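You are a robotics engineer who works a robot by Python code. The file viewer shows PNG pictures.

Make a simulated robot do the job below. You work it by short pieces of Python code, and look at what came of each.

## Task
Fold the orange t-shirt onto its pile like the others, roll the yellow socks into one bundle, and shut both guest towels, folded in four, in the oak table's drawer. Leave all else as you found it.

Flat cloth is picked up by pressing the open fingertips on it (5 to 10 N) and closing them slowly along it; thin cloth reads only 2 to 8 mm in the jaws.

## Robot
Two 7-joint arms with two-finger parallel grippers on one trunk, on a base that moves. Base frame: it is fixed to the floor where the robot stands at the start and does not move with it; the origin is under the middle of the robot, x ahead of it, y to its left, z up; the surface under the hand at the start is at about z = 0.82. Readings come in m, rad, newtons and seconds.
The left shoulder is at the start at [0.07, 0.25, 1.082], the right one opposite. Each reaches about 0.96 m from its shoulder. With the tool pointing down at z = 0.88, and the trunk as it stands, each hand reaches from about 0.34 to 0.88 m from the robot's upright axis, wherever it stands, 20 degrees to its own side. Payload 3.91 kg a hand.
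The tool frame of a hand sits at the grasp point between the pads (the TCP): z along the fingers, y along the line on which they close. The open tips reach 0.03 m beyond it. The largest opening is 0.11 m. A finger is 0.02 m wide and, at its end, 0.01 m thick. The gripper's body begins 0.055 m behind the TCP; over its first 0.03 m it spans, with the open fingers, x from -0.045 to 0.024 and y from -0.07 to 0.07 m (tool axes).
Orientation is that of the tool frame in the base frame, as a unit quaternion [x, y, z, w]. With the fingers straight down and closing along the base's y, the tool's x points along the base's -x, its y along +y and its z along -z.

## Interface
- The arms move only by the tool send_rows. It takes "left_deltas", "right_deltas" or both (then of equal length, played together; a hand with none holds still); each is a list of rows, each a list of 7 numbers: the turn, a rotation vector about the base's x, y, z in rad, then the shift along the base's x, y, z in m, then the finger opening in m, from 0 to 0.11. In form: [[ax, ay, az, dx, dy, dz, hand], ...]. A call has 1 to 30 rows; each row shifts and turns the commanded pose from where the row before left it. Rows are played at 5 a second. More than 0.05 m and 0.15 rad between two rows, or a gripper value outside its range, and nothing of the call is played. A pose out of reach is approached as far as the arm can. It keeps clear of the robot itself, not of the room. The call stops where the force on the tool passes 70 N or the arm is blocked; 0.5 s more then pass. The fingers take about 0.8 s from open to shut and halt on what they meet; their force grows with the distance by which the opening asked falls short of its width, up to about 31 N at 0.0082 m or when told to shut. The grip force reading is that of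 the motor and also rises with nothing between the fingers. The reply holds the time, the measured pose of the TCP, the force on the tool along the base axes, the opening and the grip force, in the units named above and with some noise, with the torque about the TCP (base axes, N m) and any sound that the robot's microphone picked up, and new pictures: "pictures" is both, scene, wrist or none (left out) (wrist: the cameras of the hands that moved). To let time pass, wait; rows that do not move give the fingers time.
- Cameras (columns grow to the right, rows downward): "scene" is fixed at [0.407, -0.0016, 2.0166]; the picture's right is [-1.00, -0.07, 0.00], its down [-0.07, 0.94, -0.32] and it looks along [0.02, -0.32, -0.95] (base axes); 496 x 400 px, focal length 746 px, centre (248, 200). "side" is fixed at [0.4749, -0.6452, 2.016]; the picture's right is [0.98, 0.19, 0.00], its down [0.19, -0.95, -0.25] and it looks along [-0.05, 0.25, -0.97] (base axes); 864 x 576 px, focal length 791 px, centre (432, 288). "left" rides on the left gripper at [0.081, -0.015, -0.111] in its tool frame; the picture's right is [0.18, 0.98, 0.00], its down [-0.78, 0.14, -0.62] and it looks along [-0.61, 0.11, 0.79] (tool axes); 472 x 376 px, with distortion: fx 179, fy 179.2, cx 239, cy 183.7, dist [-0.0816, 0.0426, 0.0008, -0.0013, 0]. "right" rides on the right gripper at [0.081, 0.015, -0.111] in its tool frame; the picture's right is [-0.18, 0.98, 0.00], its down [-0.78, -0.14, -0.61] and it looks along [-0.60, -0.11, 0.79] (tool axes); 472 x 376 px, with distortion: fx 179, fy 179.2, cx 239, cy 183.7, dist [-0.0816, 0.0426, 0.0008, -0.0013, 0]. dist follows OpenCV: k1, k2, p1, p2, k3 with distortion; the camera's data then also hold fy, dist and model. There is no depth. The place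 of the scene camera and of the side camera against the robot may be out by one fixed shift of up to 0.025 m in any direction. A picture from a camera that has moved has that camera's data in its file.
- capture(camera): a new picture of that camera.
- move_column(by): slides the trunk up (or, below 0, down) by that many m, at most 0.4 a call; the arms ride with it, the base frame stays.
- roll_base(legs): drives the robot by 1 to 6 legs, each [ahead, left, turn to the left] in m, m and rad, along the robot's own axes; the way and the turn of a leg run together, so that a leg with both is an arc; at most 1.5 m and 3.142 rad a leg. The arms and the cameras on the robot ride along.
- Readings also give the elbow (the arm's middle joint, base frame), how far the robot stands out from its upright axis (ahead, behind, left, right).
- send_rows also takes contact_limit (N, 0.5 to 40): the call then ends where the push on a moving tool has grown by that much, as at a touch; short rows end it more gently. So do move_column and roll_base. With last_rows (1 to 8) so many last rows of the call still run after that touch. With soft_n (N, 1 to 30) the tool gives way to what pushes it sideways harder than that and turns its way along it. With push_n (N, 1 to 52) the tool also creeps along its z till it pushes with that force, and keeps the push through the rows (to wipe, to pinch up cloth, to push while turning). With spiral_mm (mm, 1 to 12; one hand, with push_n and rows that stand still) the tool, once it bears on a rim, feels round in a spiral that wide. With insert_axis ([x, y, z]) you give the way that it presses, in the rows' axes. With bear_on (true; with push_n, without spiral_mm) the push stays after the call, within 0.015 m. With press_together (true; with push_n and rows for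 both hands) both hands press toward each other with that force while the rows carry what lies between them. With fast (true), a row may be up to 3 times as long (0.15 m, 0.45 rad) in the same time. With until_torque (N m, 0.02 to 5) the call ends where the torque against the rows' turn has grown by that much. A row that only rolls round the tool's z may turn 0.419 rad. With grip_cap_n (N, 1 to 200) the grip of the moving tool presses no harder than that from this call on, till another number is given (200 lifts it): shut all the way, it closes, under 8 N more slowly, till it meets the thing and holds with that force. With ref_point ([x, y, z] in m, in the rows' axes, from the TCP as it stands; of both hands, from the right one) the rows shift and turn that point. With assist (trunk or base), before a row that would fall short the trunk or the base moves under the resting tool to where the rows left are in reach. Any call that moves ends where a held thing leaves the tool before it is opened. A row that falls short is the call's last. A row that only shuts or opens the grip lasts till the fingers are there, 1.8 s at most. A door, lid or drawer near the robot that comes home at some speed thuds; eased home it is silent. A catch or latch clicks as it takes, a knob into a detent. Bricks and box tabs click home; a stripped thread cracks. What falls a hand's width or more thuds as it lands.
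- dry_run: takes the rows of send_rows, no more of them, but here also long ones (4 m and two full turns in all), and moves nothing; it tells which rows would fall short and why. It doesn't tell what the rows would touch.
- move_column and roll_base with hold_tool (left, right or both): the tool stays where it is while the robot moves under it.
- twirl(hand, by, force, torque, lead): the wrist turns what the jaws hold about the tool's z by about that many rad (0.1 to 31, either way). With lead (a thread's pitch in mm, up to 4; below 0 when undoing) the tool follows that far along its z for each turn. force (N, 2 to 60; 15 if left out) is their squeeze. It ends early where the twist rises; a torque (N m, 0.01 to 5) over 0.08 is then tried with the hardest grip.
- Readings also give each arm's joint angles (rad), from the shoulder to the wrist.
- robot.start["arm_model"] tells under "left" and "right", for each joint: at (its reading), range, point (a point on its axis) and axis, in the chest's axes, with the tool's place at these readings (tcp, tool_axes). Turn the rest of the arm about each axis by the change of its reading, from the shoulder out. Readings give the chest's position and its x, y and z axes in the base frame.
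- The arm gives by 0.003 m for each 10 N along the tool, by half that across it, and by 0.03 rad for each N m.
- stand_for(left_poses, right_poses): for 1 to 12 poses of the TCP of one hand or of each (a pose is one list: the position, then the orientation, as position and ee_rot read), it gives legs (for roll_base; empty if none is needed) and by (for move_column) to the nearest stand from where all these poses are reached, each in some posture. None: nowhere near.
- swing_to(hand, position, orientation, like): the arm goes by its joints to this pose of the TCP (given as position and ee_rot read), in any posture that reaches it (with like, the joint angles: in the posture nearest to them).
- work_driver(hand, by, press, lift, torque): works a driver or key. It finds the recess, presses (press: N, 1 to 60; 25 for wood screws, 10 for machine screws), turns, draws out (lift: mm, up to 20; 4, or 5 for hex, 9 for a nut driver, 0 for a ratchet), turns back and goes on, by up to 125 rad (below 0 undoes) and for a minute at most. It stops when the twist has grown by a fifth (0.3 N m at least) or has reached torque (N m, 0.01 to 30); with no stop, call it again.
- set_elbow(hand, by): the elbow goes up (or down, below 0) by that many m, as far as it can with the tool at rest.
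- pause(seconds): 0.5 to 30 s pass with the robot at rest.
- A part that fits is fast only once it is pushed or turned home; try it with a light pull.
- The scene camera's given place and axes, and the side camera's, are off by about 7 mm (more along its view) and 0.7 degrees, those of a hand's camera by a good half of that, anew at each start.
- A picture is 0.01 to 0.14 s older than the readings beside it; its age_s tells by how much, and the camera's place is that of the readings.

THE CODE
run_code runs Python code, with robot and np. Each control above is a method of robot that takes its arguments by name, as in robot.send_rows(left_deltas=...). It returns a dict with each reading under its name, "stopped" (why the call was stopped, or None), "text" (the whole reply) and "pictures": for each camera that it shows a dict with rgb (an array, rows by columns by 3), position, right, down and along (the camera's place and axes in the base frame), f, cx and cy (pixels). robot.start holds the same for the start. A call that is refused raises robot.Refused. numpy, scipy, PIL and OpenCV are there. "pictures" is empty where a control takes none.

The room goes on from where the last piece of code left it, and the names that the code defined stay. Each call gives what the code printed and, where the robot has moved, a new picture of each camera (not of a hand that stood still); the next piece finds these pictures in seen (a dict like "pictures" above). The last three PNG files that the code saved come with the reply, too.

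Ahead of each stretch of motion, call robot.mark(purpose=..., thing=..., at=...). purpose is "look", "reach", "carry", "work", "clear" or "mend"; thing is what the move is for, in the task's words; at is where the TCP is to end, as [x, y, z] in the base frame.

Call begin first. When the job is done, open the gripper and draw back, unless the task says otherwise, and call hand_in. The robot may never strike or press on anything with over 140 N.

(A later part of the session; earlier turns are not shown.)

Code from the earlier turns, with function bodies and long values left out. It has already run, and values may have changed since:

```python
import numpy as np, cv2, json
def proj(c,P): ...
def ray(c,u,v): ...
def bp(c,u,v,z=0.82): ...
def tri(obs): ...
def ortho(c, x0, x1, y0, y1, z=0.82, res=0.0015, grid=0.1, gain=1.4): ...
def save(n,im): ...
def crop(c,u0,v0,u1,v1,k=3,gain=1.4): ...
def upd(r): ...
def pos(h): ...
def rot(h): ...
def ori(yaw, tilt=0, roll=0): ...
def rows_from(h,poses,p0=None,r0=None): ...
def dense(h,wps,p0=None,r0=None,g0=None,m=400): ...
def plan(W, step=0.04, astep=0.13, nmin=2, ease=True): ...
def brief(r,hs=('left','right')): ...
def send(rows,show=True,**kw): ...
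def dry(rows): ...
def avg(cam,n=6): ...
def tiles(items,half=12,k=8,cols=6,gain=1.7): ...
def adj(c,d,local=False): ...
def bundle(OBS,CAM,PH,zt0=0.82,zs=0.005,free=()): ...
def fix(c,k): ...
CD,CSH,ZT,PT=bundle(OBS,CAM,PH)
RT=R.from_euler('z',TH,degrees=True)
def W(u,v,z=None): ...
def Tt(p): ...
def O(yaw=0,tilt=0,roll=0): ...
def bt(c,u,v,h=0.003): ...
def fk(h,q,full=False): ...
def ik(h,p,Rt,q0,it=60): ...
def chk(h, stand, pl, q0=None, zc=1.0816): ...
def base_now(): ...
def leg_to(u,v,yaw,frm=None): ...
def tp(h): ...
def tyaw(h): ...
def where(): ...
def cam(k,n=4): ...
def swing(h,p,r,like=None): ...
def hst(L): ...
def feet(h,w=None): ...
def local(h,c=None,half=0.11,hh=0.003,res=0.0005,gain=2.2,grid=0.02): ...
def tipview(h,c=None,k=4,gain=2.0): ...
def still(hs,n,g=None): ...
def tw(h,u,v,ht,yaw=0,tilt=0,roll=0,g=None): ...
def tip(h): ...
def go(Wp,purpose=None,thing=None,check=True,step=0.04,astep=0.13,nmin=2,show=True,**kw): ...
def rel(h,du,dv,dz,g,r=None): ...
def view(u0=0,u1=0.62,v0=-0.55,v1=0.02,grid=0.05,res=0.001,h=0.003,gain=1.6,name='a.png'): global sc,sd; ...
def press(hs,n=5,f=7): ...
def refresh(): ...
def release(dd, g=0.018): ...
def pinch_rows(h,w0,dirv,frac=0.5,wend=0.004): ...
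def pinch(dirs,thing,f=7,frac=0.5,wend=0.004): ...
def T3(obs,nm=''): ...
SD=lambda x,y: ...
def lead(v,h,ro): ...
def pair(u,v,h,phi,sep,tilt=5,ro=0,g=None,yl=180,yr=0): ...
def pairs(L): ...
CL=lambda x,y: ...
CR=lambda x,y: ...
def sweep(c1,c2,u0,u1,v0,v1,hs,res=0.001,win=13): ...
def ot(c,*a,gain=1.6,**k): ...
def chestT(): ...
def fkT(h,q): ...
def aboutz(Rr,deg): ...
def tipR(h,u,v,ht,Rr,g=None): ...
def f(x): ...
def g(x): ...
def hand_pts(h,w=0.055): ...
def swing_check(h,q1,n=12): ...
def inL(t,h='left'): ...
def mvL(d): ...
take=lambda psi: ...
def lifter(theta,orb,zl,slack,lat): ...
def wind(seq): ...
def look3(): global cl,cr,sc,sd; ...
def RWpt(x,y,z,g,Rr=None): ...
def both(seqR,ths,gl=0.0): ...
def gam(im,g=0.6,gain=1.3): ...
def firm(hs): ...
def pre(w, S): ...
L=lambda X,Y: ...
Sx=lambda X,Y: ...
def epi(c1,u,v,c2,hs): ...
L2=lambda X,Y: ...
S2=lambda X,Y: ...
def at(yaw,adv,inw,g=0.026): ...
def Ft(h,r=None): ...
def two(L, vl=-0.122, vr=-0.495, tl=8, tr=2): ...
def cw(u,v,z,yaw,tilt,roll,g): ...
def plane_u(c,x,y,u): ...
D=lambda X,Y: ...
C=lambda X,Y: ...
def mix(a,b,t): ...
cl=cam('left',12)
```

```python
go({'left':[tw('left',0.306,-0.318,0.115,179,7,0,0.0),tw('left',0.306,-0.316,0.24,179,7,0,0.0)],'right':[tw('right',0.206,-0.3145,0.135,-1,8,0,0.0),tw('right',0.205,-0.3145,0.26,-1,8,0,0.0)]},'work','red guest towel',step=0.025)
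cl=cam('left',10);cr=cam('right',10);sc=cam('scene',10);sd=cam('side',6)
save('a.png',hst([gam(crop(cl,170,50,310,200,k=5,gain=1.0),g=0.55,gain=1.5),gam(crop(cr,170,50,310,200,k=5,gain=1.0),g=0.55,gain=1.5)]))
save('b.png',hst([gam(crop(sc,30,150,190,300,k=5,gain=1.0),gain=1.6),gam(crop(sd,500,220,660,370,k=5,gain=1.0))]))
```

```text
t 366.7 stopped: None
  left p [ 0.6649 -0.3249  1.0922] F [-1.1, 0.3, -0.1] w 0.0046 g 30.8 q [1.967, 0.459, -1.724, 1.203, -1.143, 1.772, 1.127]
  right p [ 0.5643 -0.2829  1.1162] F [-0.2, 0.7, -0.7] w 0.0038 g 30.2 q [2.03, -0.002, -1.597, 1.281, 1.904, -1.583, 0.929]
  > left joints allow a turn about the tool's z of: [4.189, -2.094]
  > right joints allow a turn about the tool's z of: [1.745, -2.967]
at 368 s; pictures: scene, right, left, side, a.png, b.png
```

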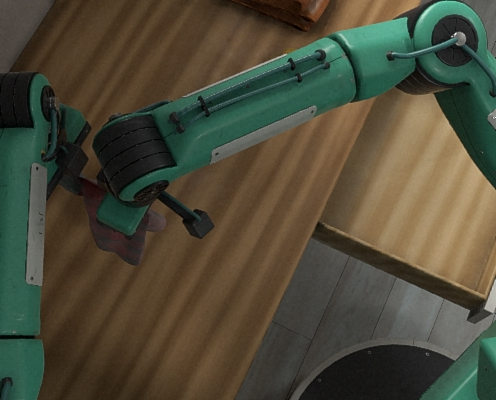

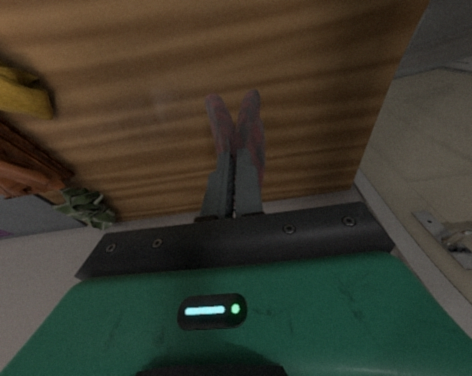

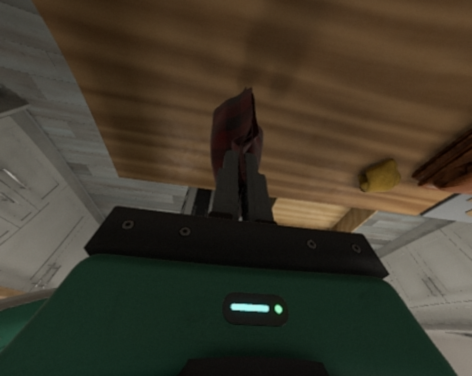

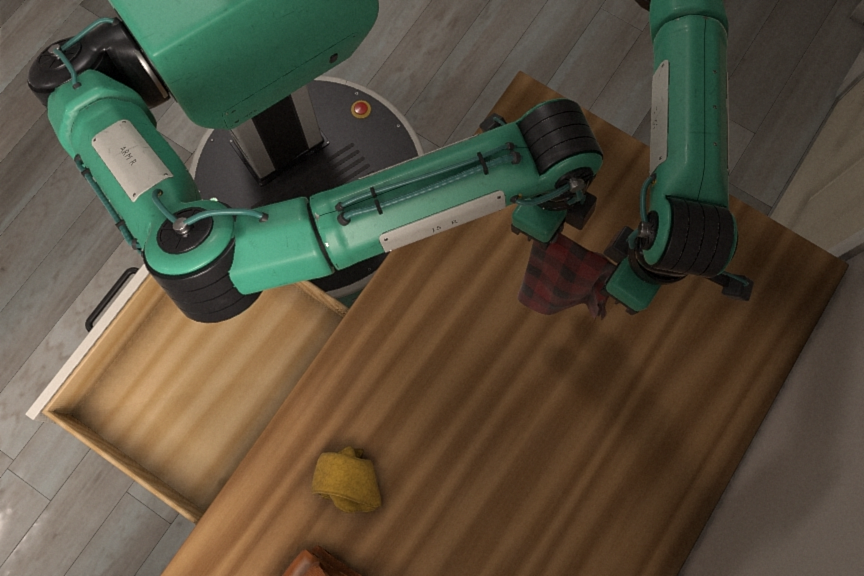

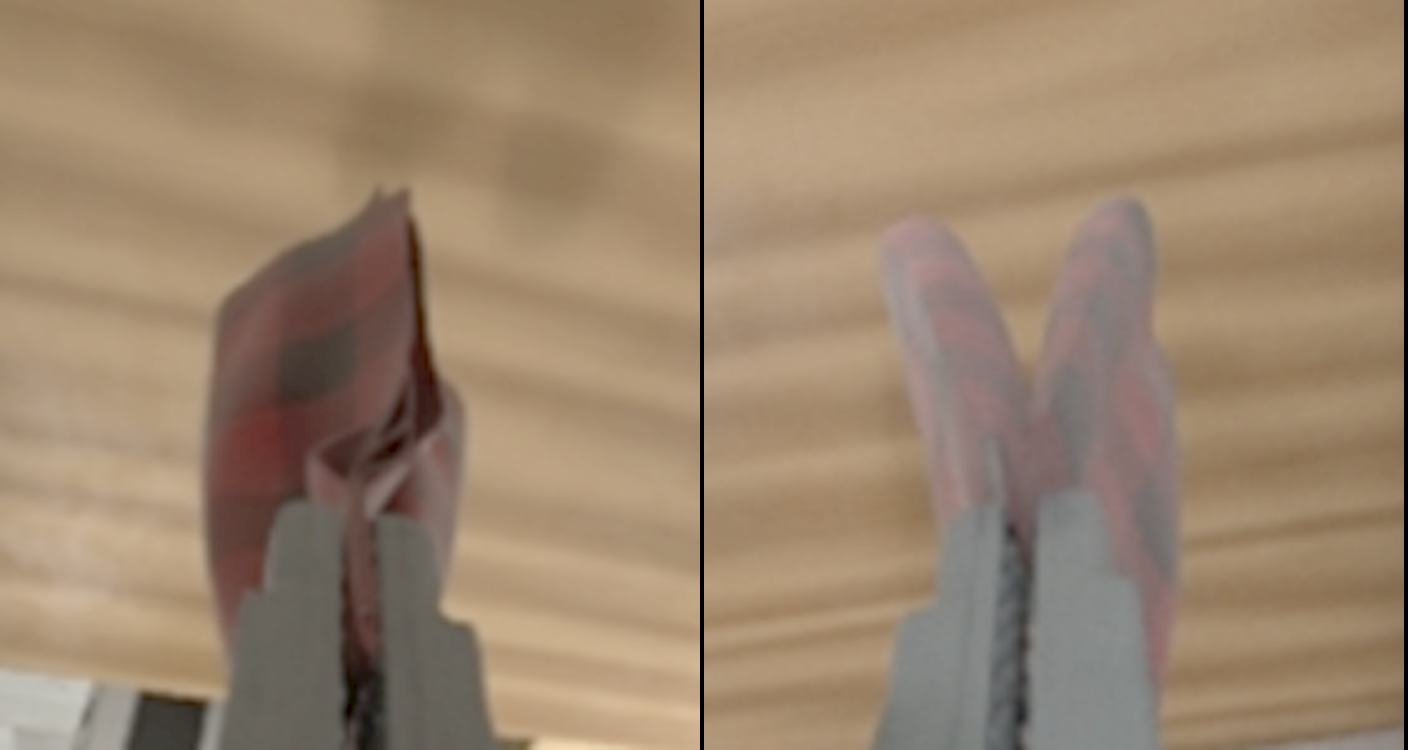

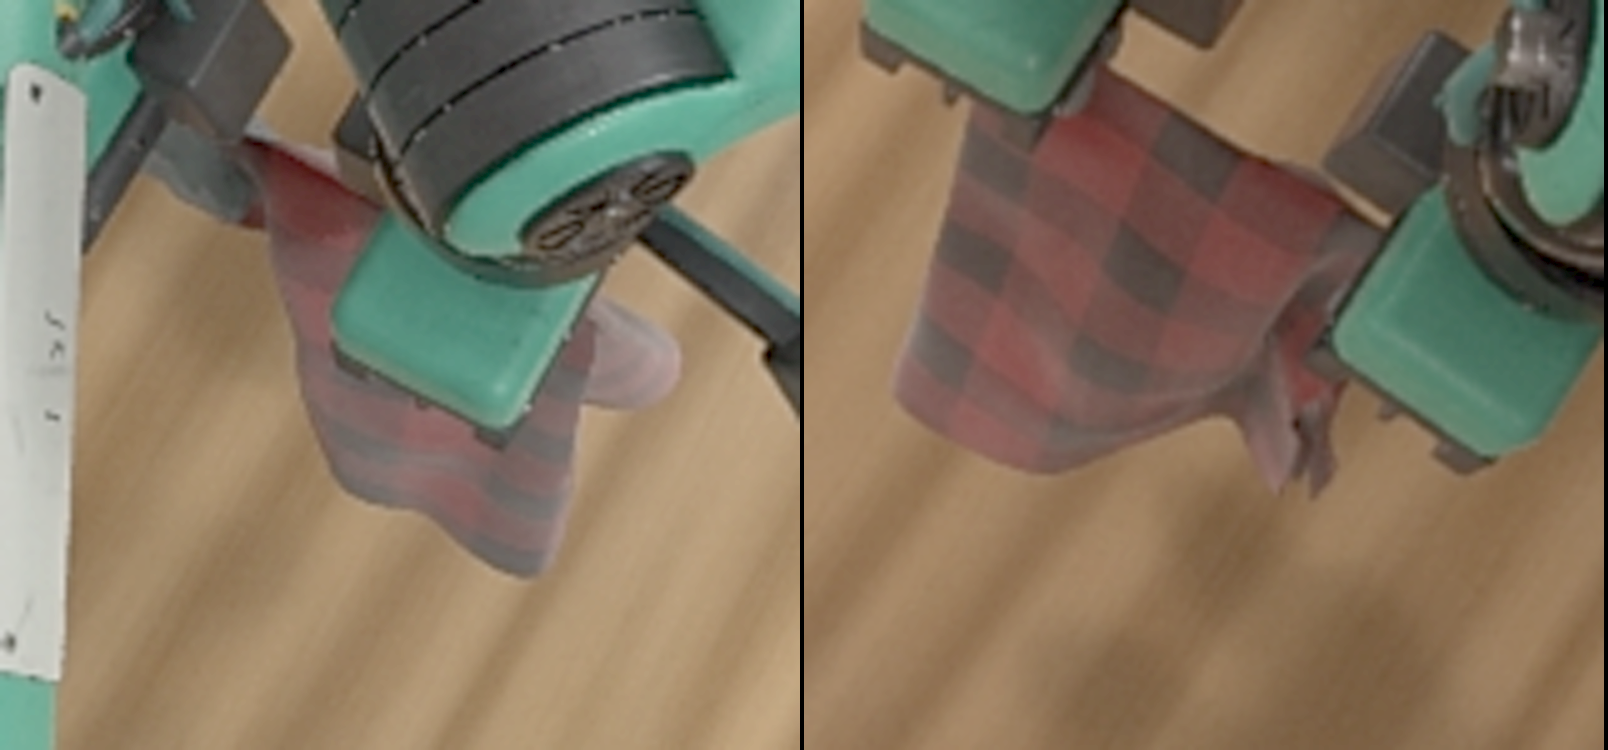

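```python
S3=(-0.41,-0.21,-70);ZF=0.697
def pk(u,v,z,phi,off=(0,-0.02),sep=0.101,ro=0,g=0.0,tl=7,tr=8):
    # z: absolute height of right fingertip; off: (along packet travel heading phi-90 , dz) of the left tip
    d=np.array([np.cos(np.radians(phi)),np.sin(np.radians(phi))]);n=np.array([d[1],-d[0]])
    a=np.array([u,v])+d*sep/2+n*off[0];b=np.array([u,v])-d*sep/2
    return tw('left',*a,z+off[1]-ZT,180+phi,tl,ro,g),tw('right',*b,z-ZT,phi,tr,-ro,g)
def pks(L):
    P=[pk(*a[:4],**(a[4] if len(a)>4 else {})) for a in L];return {'left':[p[0] for p in P],'right':[p[1] for p in P]}
robot.mark(purpose='carry',thing='red guest towel',at=W(-0.06,-0.73,1.1).tolist())
r=upd(robot.roll_base(legs=[leg_to(*S3)]));print(r['stopped']);where()
c=(tip('left')+tip('right'))/2;dd=tip('left')-tip('right');ph=np.degrees(np.arctan2(dd[1],dd[0]));print(c,ph)
L=[(c[0]+(-0.075-c[0])*t,c[1]+(-0.785-c[1])*t,z,ph+(-90-ph)*t) for t,z in [(0.5,1.065),(0.85,1.01),(1,0.95)]]
go(pks(L),'carry','red guest towel',step=0.03,astep=0.1)
cl=cam('left',8);cr=cam('right',8);sc=cam('scene',8);sd=cam('side',8)
save('a.png',hst([gam(crop(cl,0,0,472,240,k=2,gain=1.0)),gam(crop(cr,0,0,472,240,k=2,gain=1.0))]))
```

```text
None
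base [ -0.411  -0.211 -70.124] chest z 1.0836
  left uvz [-0.0226 -0.7901  1.0925] yaw 130 zaxis [-0.08  0.09 -0.99] w 0.0042 elbow [ 0.11 -0.46  1.22]
  right uvz [-0.0938 -0.7072  1.1157] yaw -49 zaxis [ 0.1  -0.11 -0.99] w 0.0038 elbow [-0.48 -0.69  1.26]
[-0.05801476 -0.74886202  0.24986404] -49.38350883094517
DRY: left hand would fall short: row 8 (row 8: the arm would meet the other arm; short by 0.014 m and 0.035 rad; another posture of the arm reaches the last pose; with assist the robot looks for a place from which the rows are in reach)
right hand would fall short: row 7, 8 (row 7: the arm would meet the other arm; short by 0.012 m and 0.052 rad; another posture of the arm reaches the last pose; with assist the robot looks for a place from which the rows are in reach)
Traceback (most recent call last):
  File "code131", line 14, in <module>
    go(pks(L),'carry','red guest towel',step=0.03,astep=0.1)
    ~~^^^^^^^^^^^^^^^^^^^^^^^^^^^^^^^^^^^^^^^^^^^^^^^^^^^^^^
  File "code20", line 12, in go
    print('DRY:',d['text']);raise RuntimeError('not in reach')
                            ^^^^^^^^^^^^^^^^^^^^^^^^^^^^^^^^^^
RuntimeError: not in reach
at 372 s; pictures: scene, right, left, side
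```

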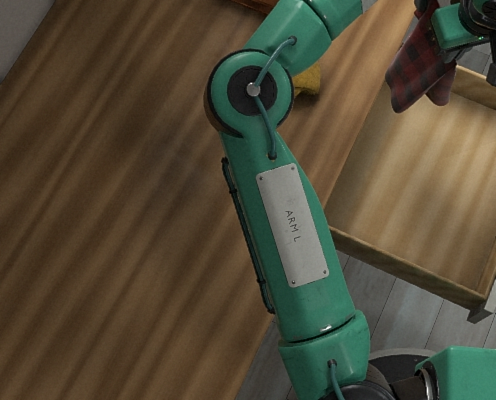

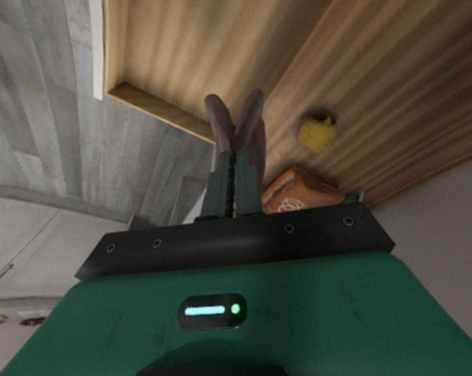

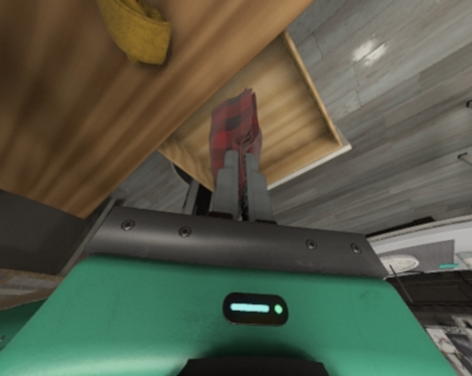

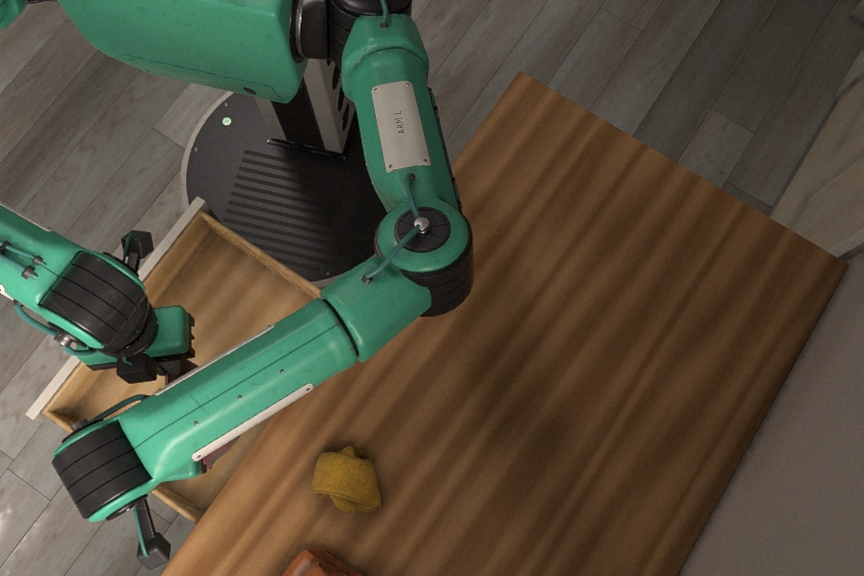

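```python
def layin(vc,tl,tr,phi=-90,dl=0.02,ZF=0.697):
    k=dict(tl=tl,tr=tr)
    return [(-0.035,vc,ZF+0.19,phi,dict(k,off=(0,-dl))),(-0.095,vc,ZF+0.155,phi,dict(k,off=(-0.003,-dl),ro=-4)),(-0.16,vc,ZF+0.095,phi,dict(k,off=(-0.012,-0.7*dl),ro=-10)),(-0.198,vc,ZF+0.045,phi,dict(k,off=(-0.018,-0.3*dl),ro=-12)),(-0.212,vc,ZF+0.022,phi,dict(k,off=(-dl,0),ro=-12))]
for tl,tr in [(7,14),(10,14),(7,18),(12,18),(10,22)]:
    L=[(c[0]+(-0.075-c[0])*t,c[1]+(-0.785-c[1])*t,z,ph+(-90-ph)*t,dict(tl=7+(tl-7)*t,tr=8+(tr-8)*t)) for t,z in [(0.5,1.065),(0.85,1.01),(1,0.95)]]
    print(tl,tr,end=' ');dry(plan(pks(L+layin(-0.785,tl,tr)),step=0.03,astep=0.1))
w=pk(-0.2,-0.785,0.72,-90,off=(-0.02,0),ro=-12)
print([ (Tt(x[0]).round(3),RT.inv().apply(x[1].apply([0,0,1])).round(2)) for x in w])
```

```text
7 14 21 rows: left hand would fall short: row 9, 10 (row 9: the arm would meet the other arm; short by 0.013 m and 0.017 rad; another posture of the arm reaches the last pose; with assist the robot looks for a place from which the rows are in reach)
right hand would fall short: row 9 (row 9: the arm would meet the other arm; short by 0.02 m and 0.035 rad; another posture of the arm reaches the last pose; with assist the robot looks for a place from which the rows are in reach)
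10 14 21 rows: left hand would fall short: row 9, 10, 11 (row 9: the arm would meet the other arm; short by 0.01 m and 0.017 rad; another posture of the arm reaches the last pose; with assist the robot looks for a place from which the rows are in reach)
right hand would fall short: row 9, 10 (row 9: the arm would meet the other arm; short by 0.019 m and 0.035 rad; another posture of the arm reaches the last pose; with assist the robot looks for a place from which the rows are in reach)
7 18 21 rows: right hand would fall short: row 11 (row 11: the arm would meet the other arm; short by 0.026 m and 0.0 rad; another posture of the arm reaches the last pose; with assist the robot looks for a place from which the rows are in reach)
12 18 21 rows: right hand would fall short: row 10, 11 (row 10: the arm would meet the other arm; short by 0.012 m and 0.0 rad; another posture of the arm reaches the last pose; with assist the robot looks for a place from which the rows are in reach)
10 22 21 rows: every row is in reach
[(array([-0.186, -0.839,  0.747]), array([ 0.21,  0.12, -0.97])), (array([-0.206, -0.73 ,  0.749]), array([ 0.21, -0.14, -0.97]))]
at 372 s; pictures: scene, side
```

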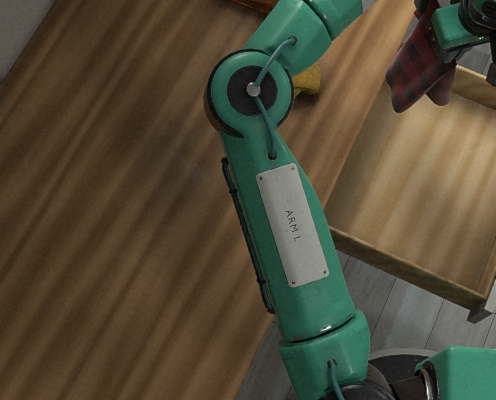

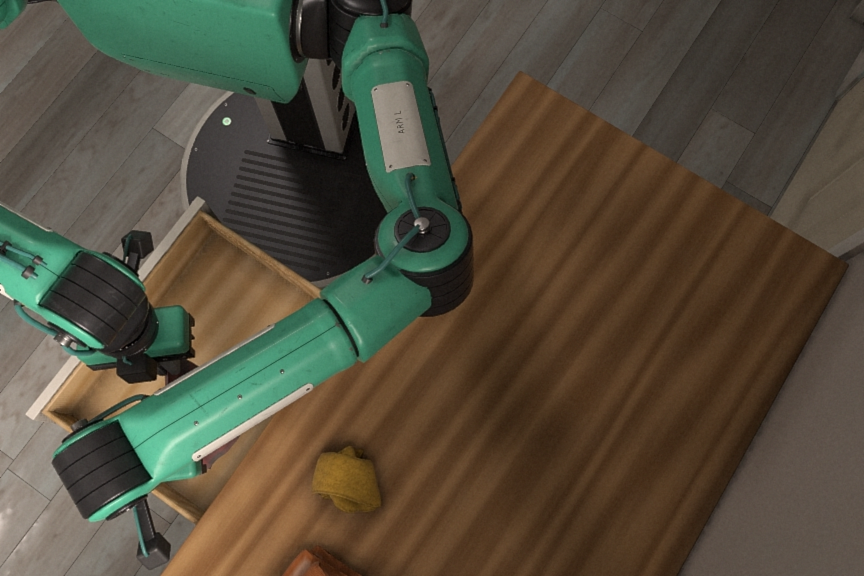

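```python
def pk2(u,v,z,phi,da,dz,tl,tr,rl,rr,g=0.0,sep=0.101):
    d=np.array([np.cos(np.radians(phi)),np.sin(np.radians(phi))]);n=np.array([d[1],-d[0]])
    a=np.array([u,v])+d*sep/2+n*da;b=np.array([u,v])-d*sep/2
    return tw('left',*a,z+dz-ZT,180+phi,tl,-rl,g),tw('right',*b,z-ZT,phi,tr,rr,g)   # rl, rr: fingers lean back (+u)
def pk2s(L):
    P=[pk2(*a) for a in L];return {'left':[p[0] for p in P],'right':[p[1] for p in P]}
def layin(vc,tl,tr,rl,rr,phi=-90,dl=0.02,ZF=0.697):
    return [(-0.035,vc,ZF+0.19,phi,0,-dl,tl,tr,rl,rr),(-0.095,vc,ZF+0.155,phi,-0.003,-dl,tl,tr,rl+3,rr),(-0.16,vc,ZF+0.095,phi,-0.012,-0.7*dl,tl,tr-1,10,15),(-0.198,vc,ZF+0.045,phi,-0.018,-0.3*dl,tl,tr-2,12,12),(-0.210,vc,ZF+0.022,phi,-dl,0,tl,tr-2,12,10)]
best=[]
for phi,tl,tr,rl,rr in [(-90,7,12,0,15),(-90,7,12,0,22),(-90,7,14,-5,22),(-86,7,12,0,18),(-86,7,14,0,22),(-83,7,12,0,18)]:
    L=[(c[0]+(-0.075-c[0])*t,c[1]+(-0.785-c[1])*t,z,ph+(phi-ph)*t,0,-0.02,7+(tl-7)*t,8+(tr-8)*t,rl*t,rr*t) for t,z in [(0.5,1.065),(0.85,1.01),(1,0.95)]]
    print(phi,tl,tr,rl,rr,end=' ');r=robot.dry_run(**{h+'_deltas':v for h,v in plan(pk2s(L+layin(-0.785,tl,tr,rl,rr,phi)),step=0.03,astep=0.1).items()});print([x[:120] for x in r['text'].split('\n')])
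w=pk2(-0.2,-0.785,0.72,-90,-0.02,0,7,12,10,20)
print([ (Tt(x[0]).round(3),RT.inv().apply(x[1].apply([0,0,1])).round(2)) for x in w])
```

```text
-90 7 12 0 15 ['every row is in reach']
-90 7 12 0 22 ['every row is in reach']
-90 7 14 -5 22 ['every row is in reach']
-86 7 12 0 18 ['every row is in reach']
-86 7 14 0 22 ['every row is in reach']
-83 7 12 0 18 ['every row is in reach']
[(array([-0.185, -0.839,  0.747]), array([ 0.17,  0.12, -0.98])), (array([-0.21 , -0.729,  0.748]), array([ 0.34, -0.2 , -0.92]))]
at 372 s; pictures: scene, side
```

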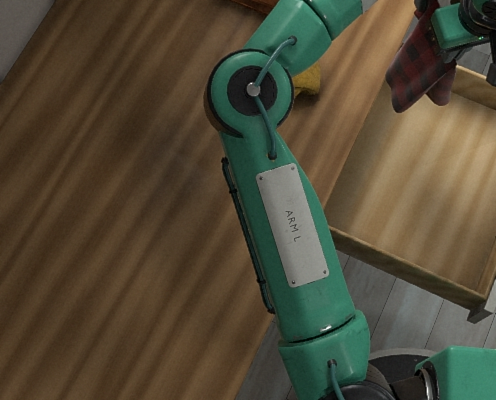

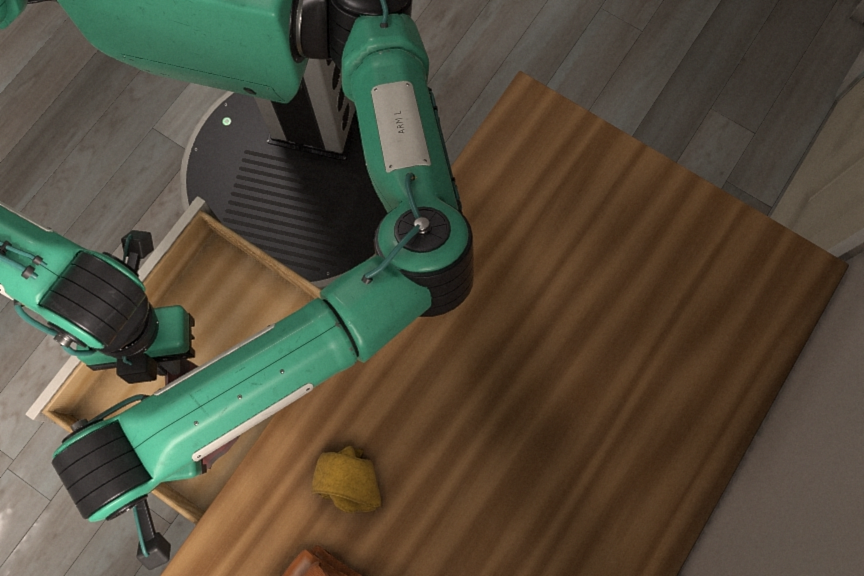

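```python
phi,tl,tr,rl,rr=-90,7,12,0,15
L=[(c[0]+(-0.075-c[0])*t,c[1]+(-0.782-c[1])*t,z,ph+(phi-ph)*t,0,-0.02,7+(tl-7)*t,8+(tr-8)*t,rl*t,rr*t) for t,z in [(0.5,1.065),(0.85,1.01),(1,0.95)]]
go(pk2s(L+[(-0.042,-0.782,ZF+0.205,phi,0,-0.02,tl,tr,rl,rr)]),'carry','red guest towel',step=0.03,astep=0.1)
cl=cam('left',8);cr=cam('right',8);sc=cam('scene',8);sd=cam('side',8)
save('a.png',hst([gam(crop(cl,0,0,472,240,k=2,gain=1.0)),gam(crop(cr,0,0,472,240,k=2,gain=1.0))]))
save('b.png',hst([gam(crop(sc,330,0,496,200,k=4,gain=1.0),gain=1.6),gam(crop(sd,60,330,300,576,k=3,gain=1.0))]))
```

```text
t 375.2 stopped: None
  left p [ 0.1447 -0.6776  0.9085] F [-0.4, 1.0, -0.5] w 0.0042 g 31.3 q [1.696, 0.351, -1.761, 1.133, -1.356, 1.597, 0.422]
  right p [ 0.178  -0.5719  0.9308] F [0.4, 0.2, -0.3] w 0.0038 g 30.5 q [1.834, -0.026, -1.827, 1.41, 1.607, -1.136, 1.768]
  > left joints allow a turn about the tool's z of: [3.316, -2.618]
  > right joints allow a turn about the tool's z of: [1.222, -3.491]
at 377 s; pictures: scene, right, left, side, a.png, b.png
```

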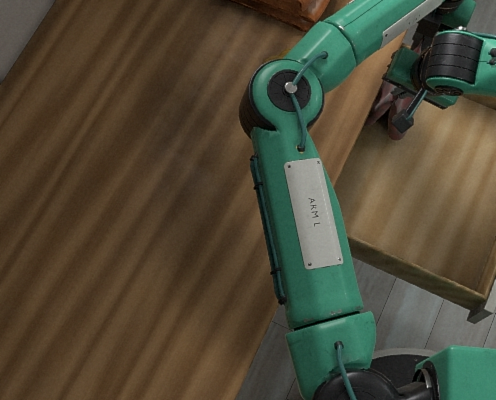

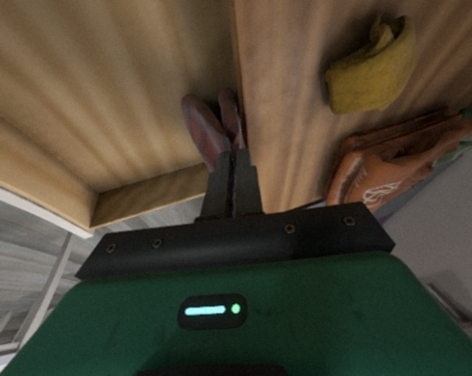

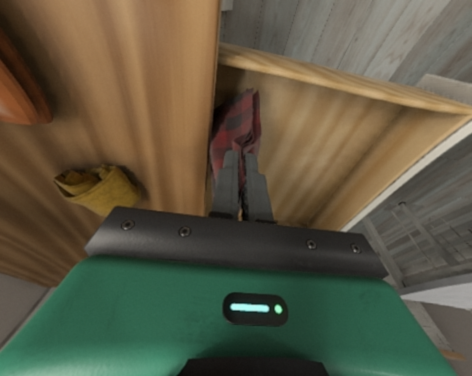

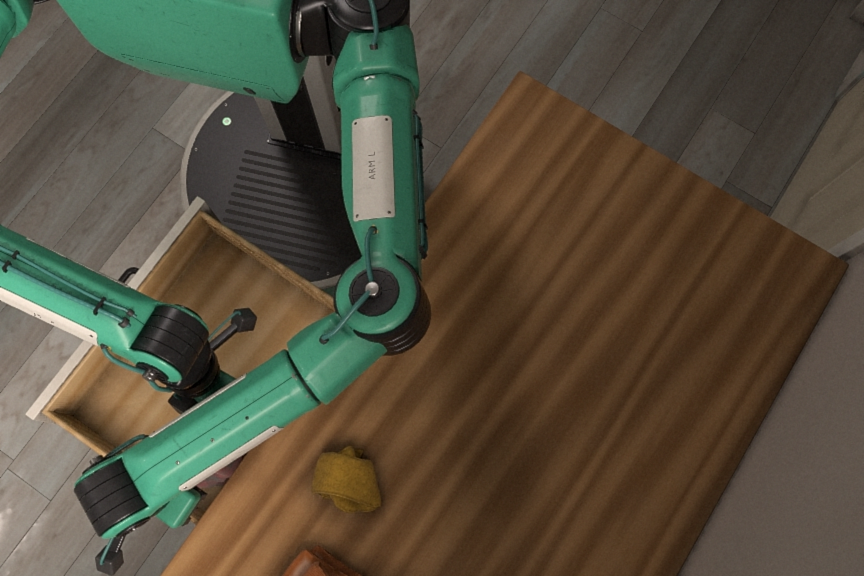

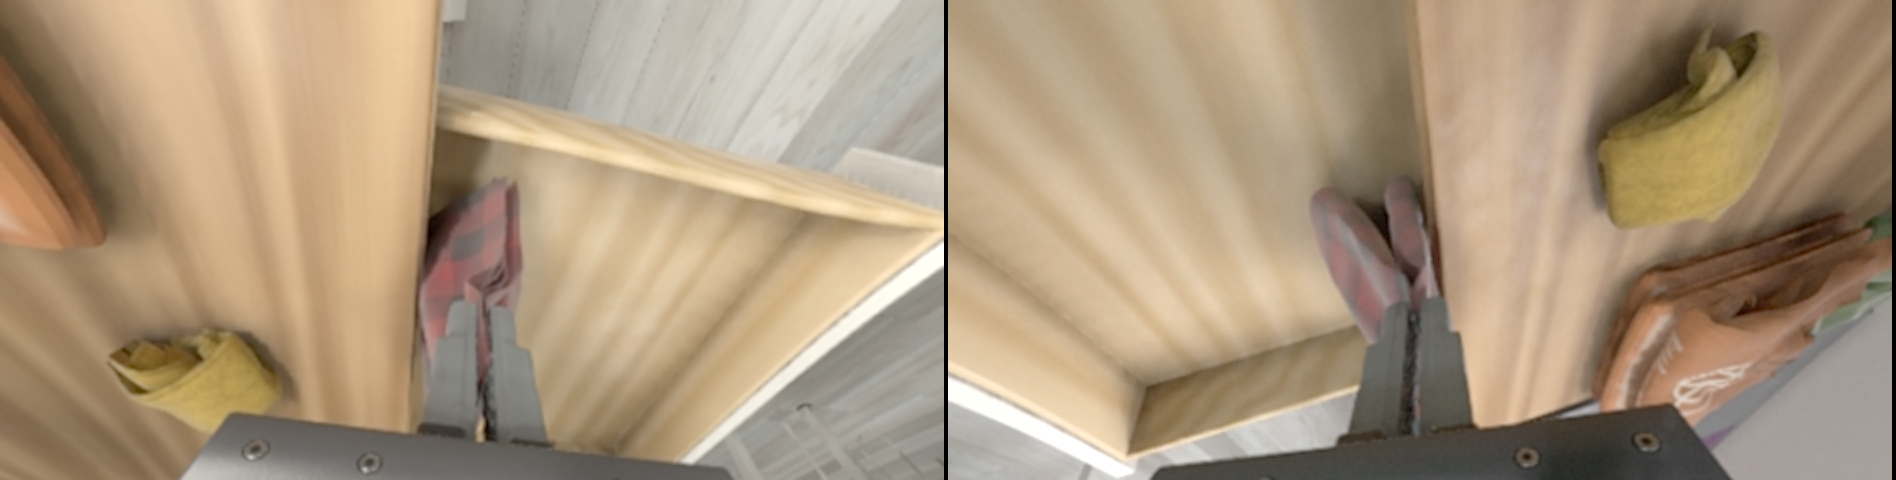

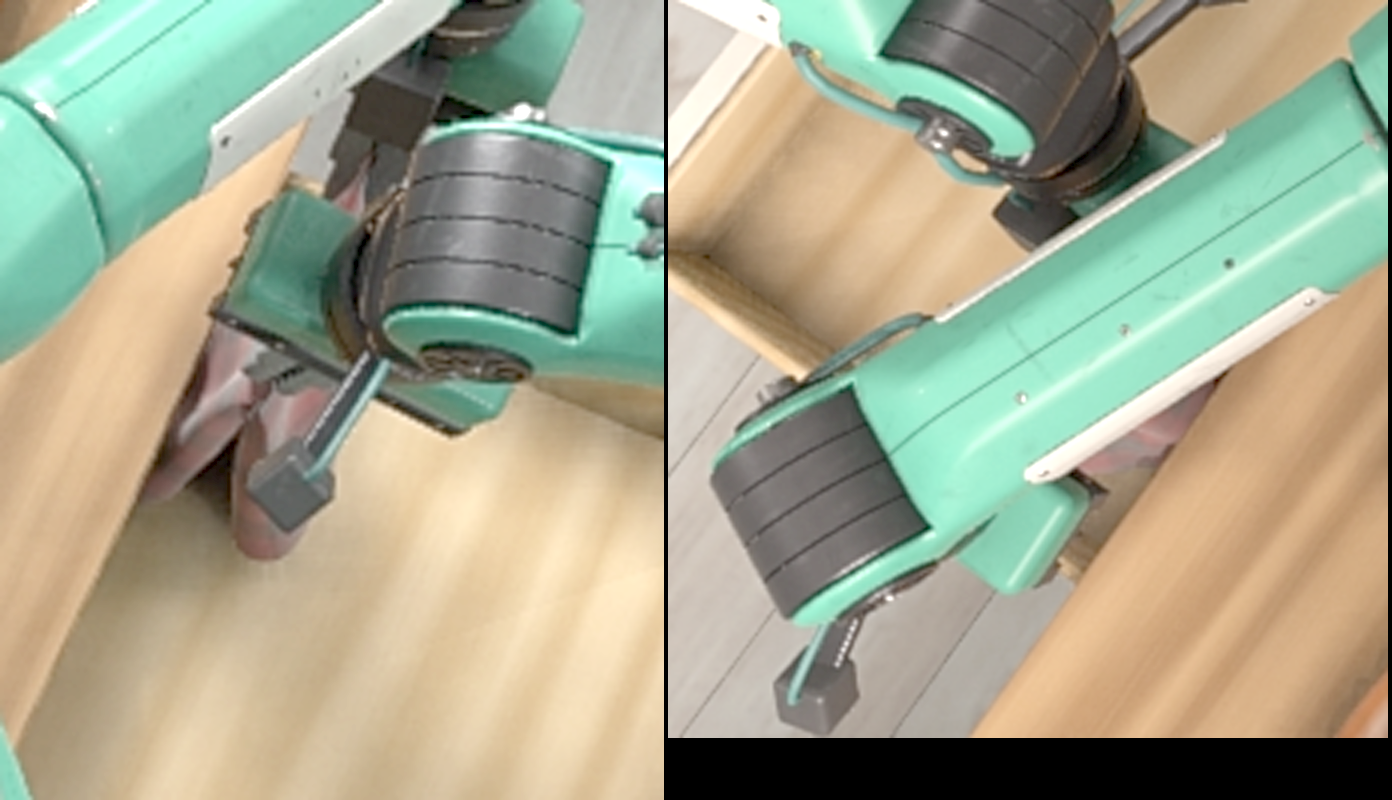

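```python
t=T3([(cr,99,193),(cl,404,105),(sd,71,414.5)],'floor corner');print(t[2]+ZT)
t=T3([(cr,99,193),(cl,404,105)],'floor corner');print(t[2]+ZT)
t=T3([(sc,395,139),(cr,188,93.5)],'leading tube end');print(t[2]+ZT)
for z in (0.70,0.71,0.72,0.73): print(z,bt(cl,257.5,89,z-ZT).round(3),bt(cr,225.5,88,z-ZT).round(3))
```

```text
floor corner [-0.3   -0.876 -0.105] [array([0.1, 0.6]), array([ 1.8, -1.7]), array([ 2. , -1.6])]
0.7206895443874798
floor corner [-0.298 -0.874 -0.104] [array([-0.1,  0. ]), array([-0.1, -0. ])]
0.7217168820336144
leading tube end [-0.067 -0.741 -0.118] [array([-0.3, -0.1]), array([-0.4,  0.1])]
0.7072030501305888
0.7 [-0.066 -0.845  0.7  ] [-0.003 -0.75   0.7  ]
0.71 [-0.065 -0.848  0.71 ] [-0.005 -0.746  0.71 ]
0.72 [-0.064 -0.85   0.72 ] [-0.007 -0.743  0.72 ]
0.73 [-0.063 -0.853  0.73 ] [-0.009 -0.739  0.73 ]
at 377 s; pictures: none, as the robot has not moved
```

```python
cl=cam('left',16);cr=cam('right',16);sd=cam('side',12)
def ce(im):
    g=im.astype(float);lo,hi=np.percentile(g,2),np.percentile(g,98);return np.clip((g-lo)/(hi-lo)*255,0,255).astype(np.uint8)
ims=[ce(crop(cr,75,170,135,240,k=9,gain=1.0)),ce(crop(cl,380,80,472,150,k=7,gain=1.0)),ce(crop(sd,35,390,95,440,k=9,gain=1.0))]
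for z in (0.69,0.70,0.71,0.72):
    P=W(-0.306,-0.885,z)
    for im,cc,(x0,y0,k) in zip(ims,(cr,cl,sd),((75,170,9),(380,80,7),(35,390,9))):
        p=proj(cc,P)[0];cv2.circle(im,(int((p[0]+.5-x0)*k),int((p[1]+.5-y0)*k)),3,(255,0,0),-1)
for im,cc,(x0,y0,k) in zip(ims,(cr,cl,sd),((75,170,9),(380,80,7),(35,390,9))):
    p=proj(cc,W(-0.306,-0.885,0.787))[0];cv2.circle(im,(int((p[0]+.5-x0)*k),int((p[1]+.5-y0)*k)),3,(0,0,255),-1)
save('a.png',hst(ims))
```

```text
at 377 s; pictures: a.png
```

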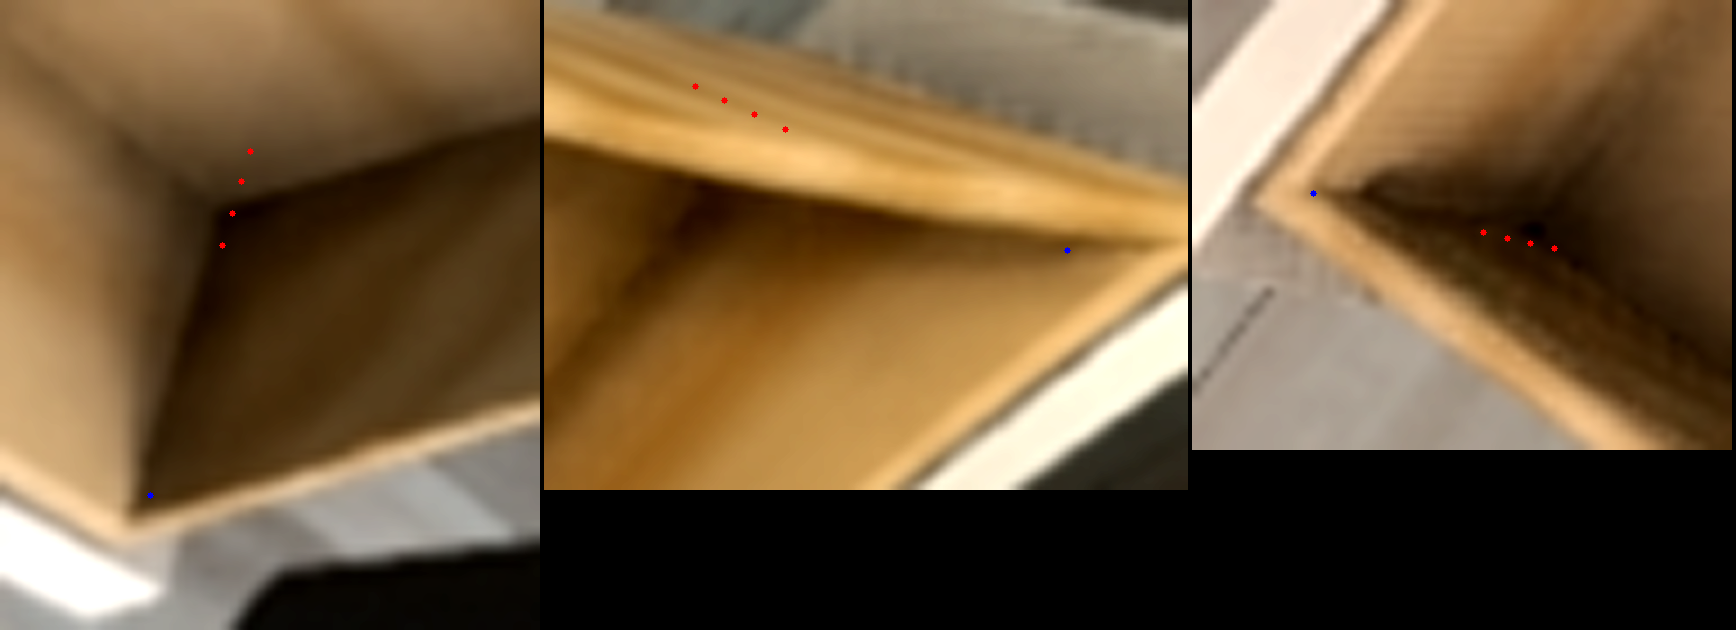

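```python
ZF=0.702;vc=-0.782
go(pk2s([(-0.072,vc,0.889,-90,0,-0.02,7,12,2,16),(-0.115,vc,0.860,-90,-0.004,-0.019,7,12,6,17),(-0.15,vc,0.825,-90,-0.008,-0.017,7,11,10,16)]),'carry','red guest towel',step=0.018,astep=0.1)
cl=cam('left',8);cr=cam('right',8);sc=cam('scene',8)
save('a.png',hst([gam(crop(cl,80,30,350,240,k=3,gain=1.0)),gam(crop(cr,130,30,400,240,k=3,gain=1.0))]))
```

```text
t 379.8 stopped: None
  left p [ 0.047  -0.6379  0.8357] F [-0.3, 2.0, -0.4] w 0.0042 g 30.6 q [1.642, 0.145, -1.869, 1.164, -1.457, 1.538, 0.642]
  right p [ 0.0786 -0.5312  0.8541] F [-0.1, -0.6, -0.3] w 0.0038 g 30.3 q [1.78, 0.213, -1.937, 1.74, 1.436, -1.014, 1.908]
  > left joints allow a turn about the tool's z of: [3.491, -2.443]
  > right joints allow a turn about the tool's z of: [1.047, -3.491]
at 380 s; pictures: scene, right, left, side, a.png
```

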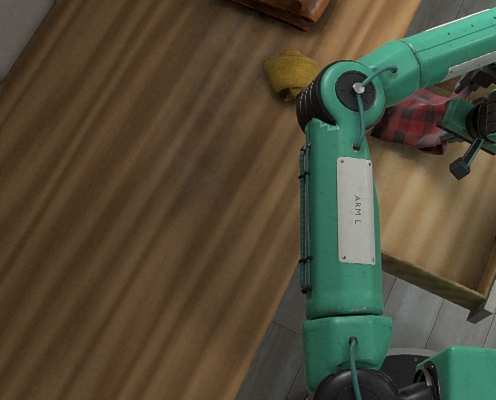

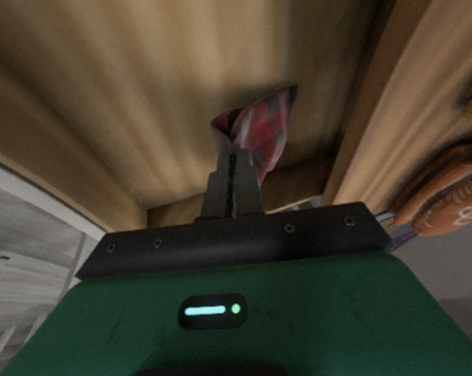

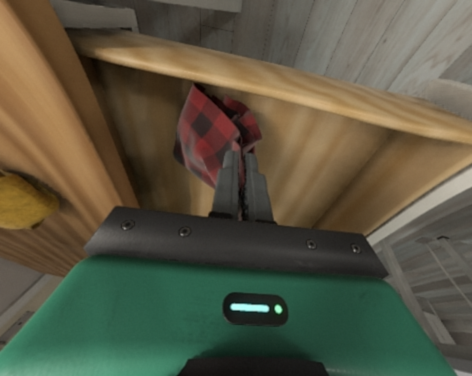

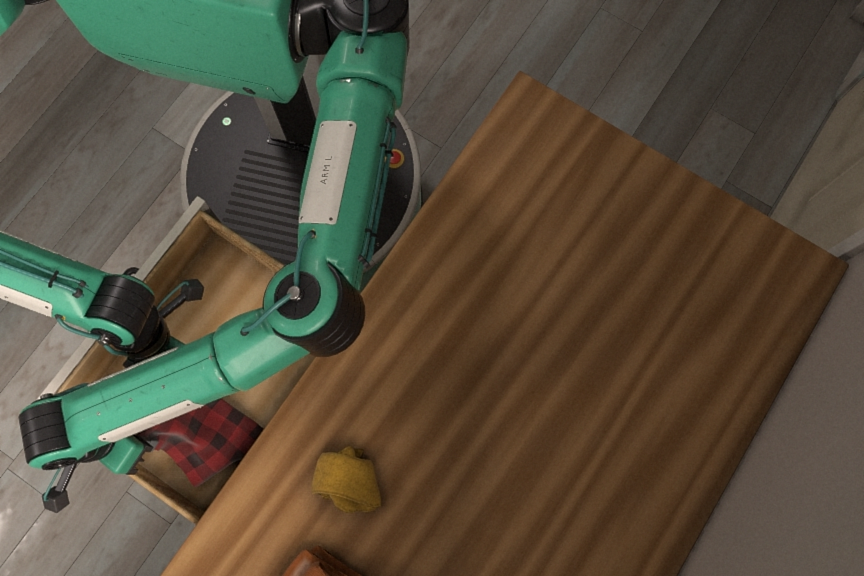

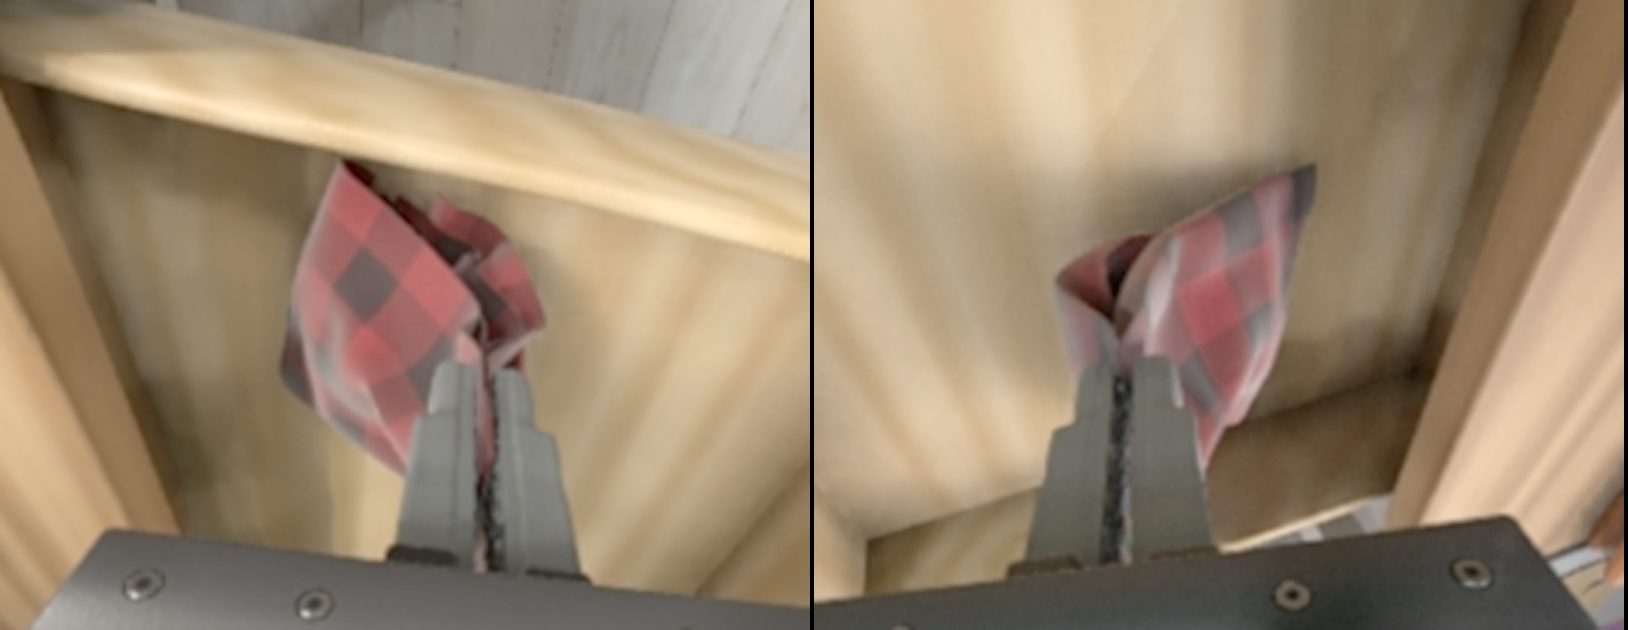

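```python
sd=cam('side',8);sc=cam('scene',12);cl=cam('left',16);cr=cam('right',16)
hf=ZF-ZT
Lq=lambda X,Y:(cl,80+X/3-0.5,30+Y/3-0.5);Rq=lambda X,Y:(cr,130+(X-814)/3-0.5,30+Y/3-0.5)
for nm,a in [('L top corner',Lq(343,160)),('L 2nd',Lq(375,175)),('L 3rd',Lq(402,196)),('L low corner',Lq(437,197)),('L low belly',Lq(545,325)),('R top end',Rq(1316,165)),('R low vanish',Rq(1150,233)),('R belly',Rq(1057,277))]:
    print(nm,[bt(*a,hf+d)[:2].round(3) for d in (0.003,0.02,0.04)])
save('a.png',hst([gam(crop(cl,160,70,280,190,k=7,gain=1.0)),gam(crop(cr,195,70,315,190,k=7,gain=1.0))]))
save('b.png',hst([gam(crop(sc,356,70,496,180,k=6,gain=1.0),gain=1.6),gam(crop(sd,130,385,280,500,k=6,gain=1.0))]))
```

```text
L top corner [array([-0.06 , -0.857]), array([-0.067, -0.862]), array([-0.075, -0.868])]
L 2nd [array([-0.074, -0.853]), array([-0.08 , -0.859]), array([-0.086, -0.866])]
L 3rd [array([-0.086, -0.847]), array([-0.091, -0.853]), array([-0.097, -0.86 ])]
L low corner [array([-0.101, -0.85 ]), array([-0.105, -0.856]), array([-0.11 , -0.863])]
L low belly [array([-0.16 , -0.803]), array([-0.159, -0.812]), array([-0.159, -0.823])]
R top end [array([-0.021, -0.733]), array([-0.032, -0.726]), array([-0.044, -0.717])]
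R low vanish [array([-0.106, -0.746]), array([-0.111, -0.738]), array([-0.116, -0.728])]
R belly [array([-0.154, -0.755]), array([-0.155, -0.746]), array([-0.156, -0.735])]
at 380 s; pictures: a.png, b.png
```

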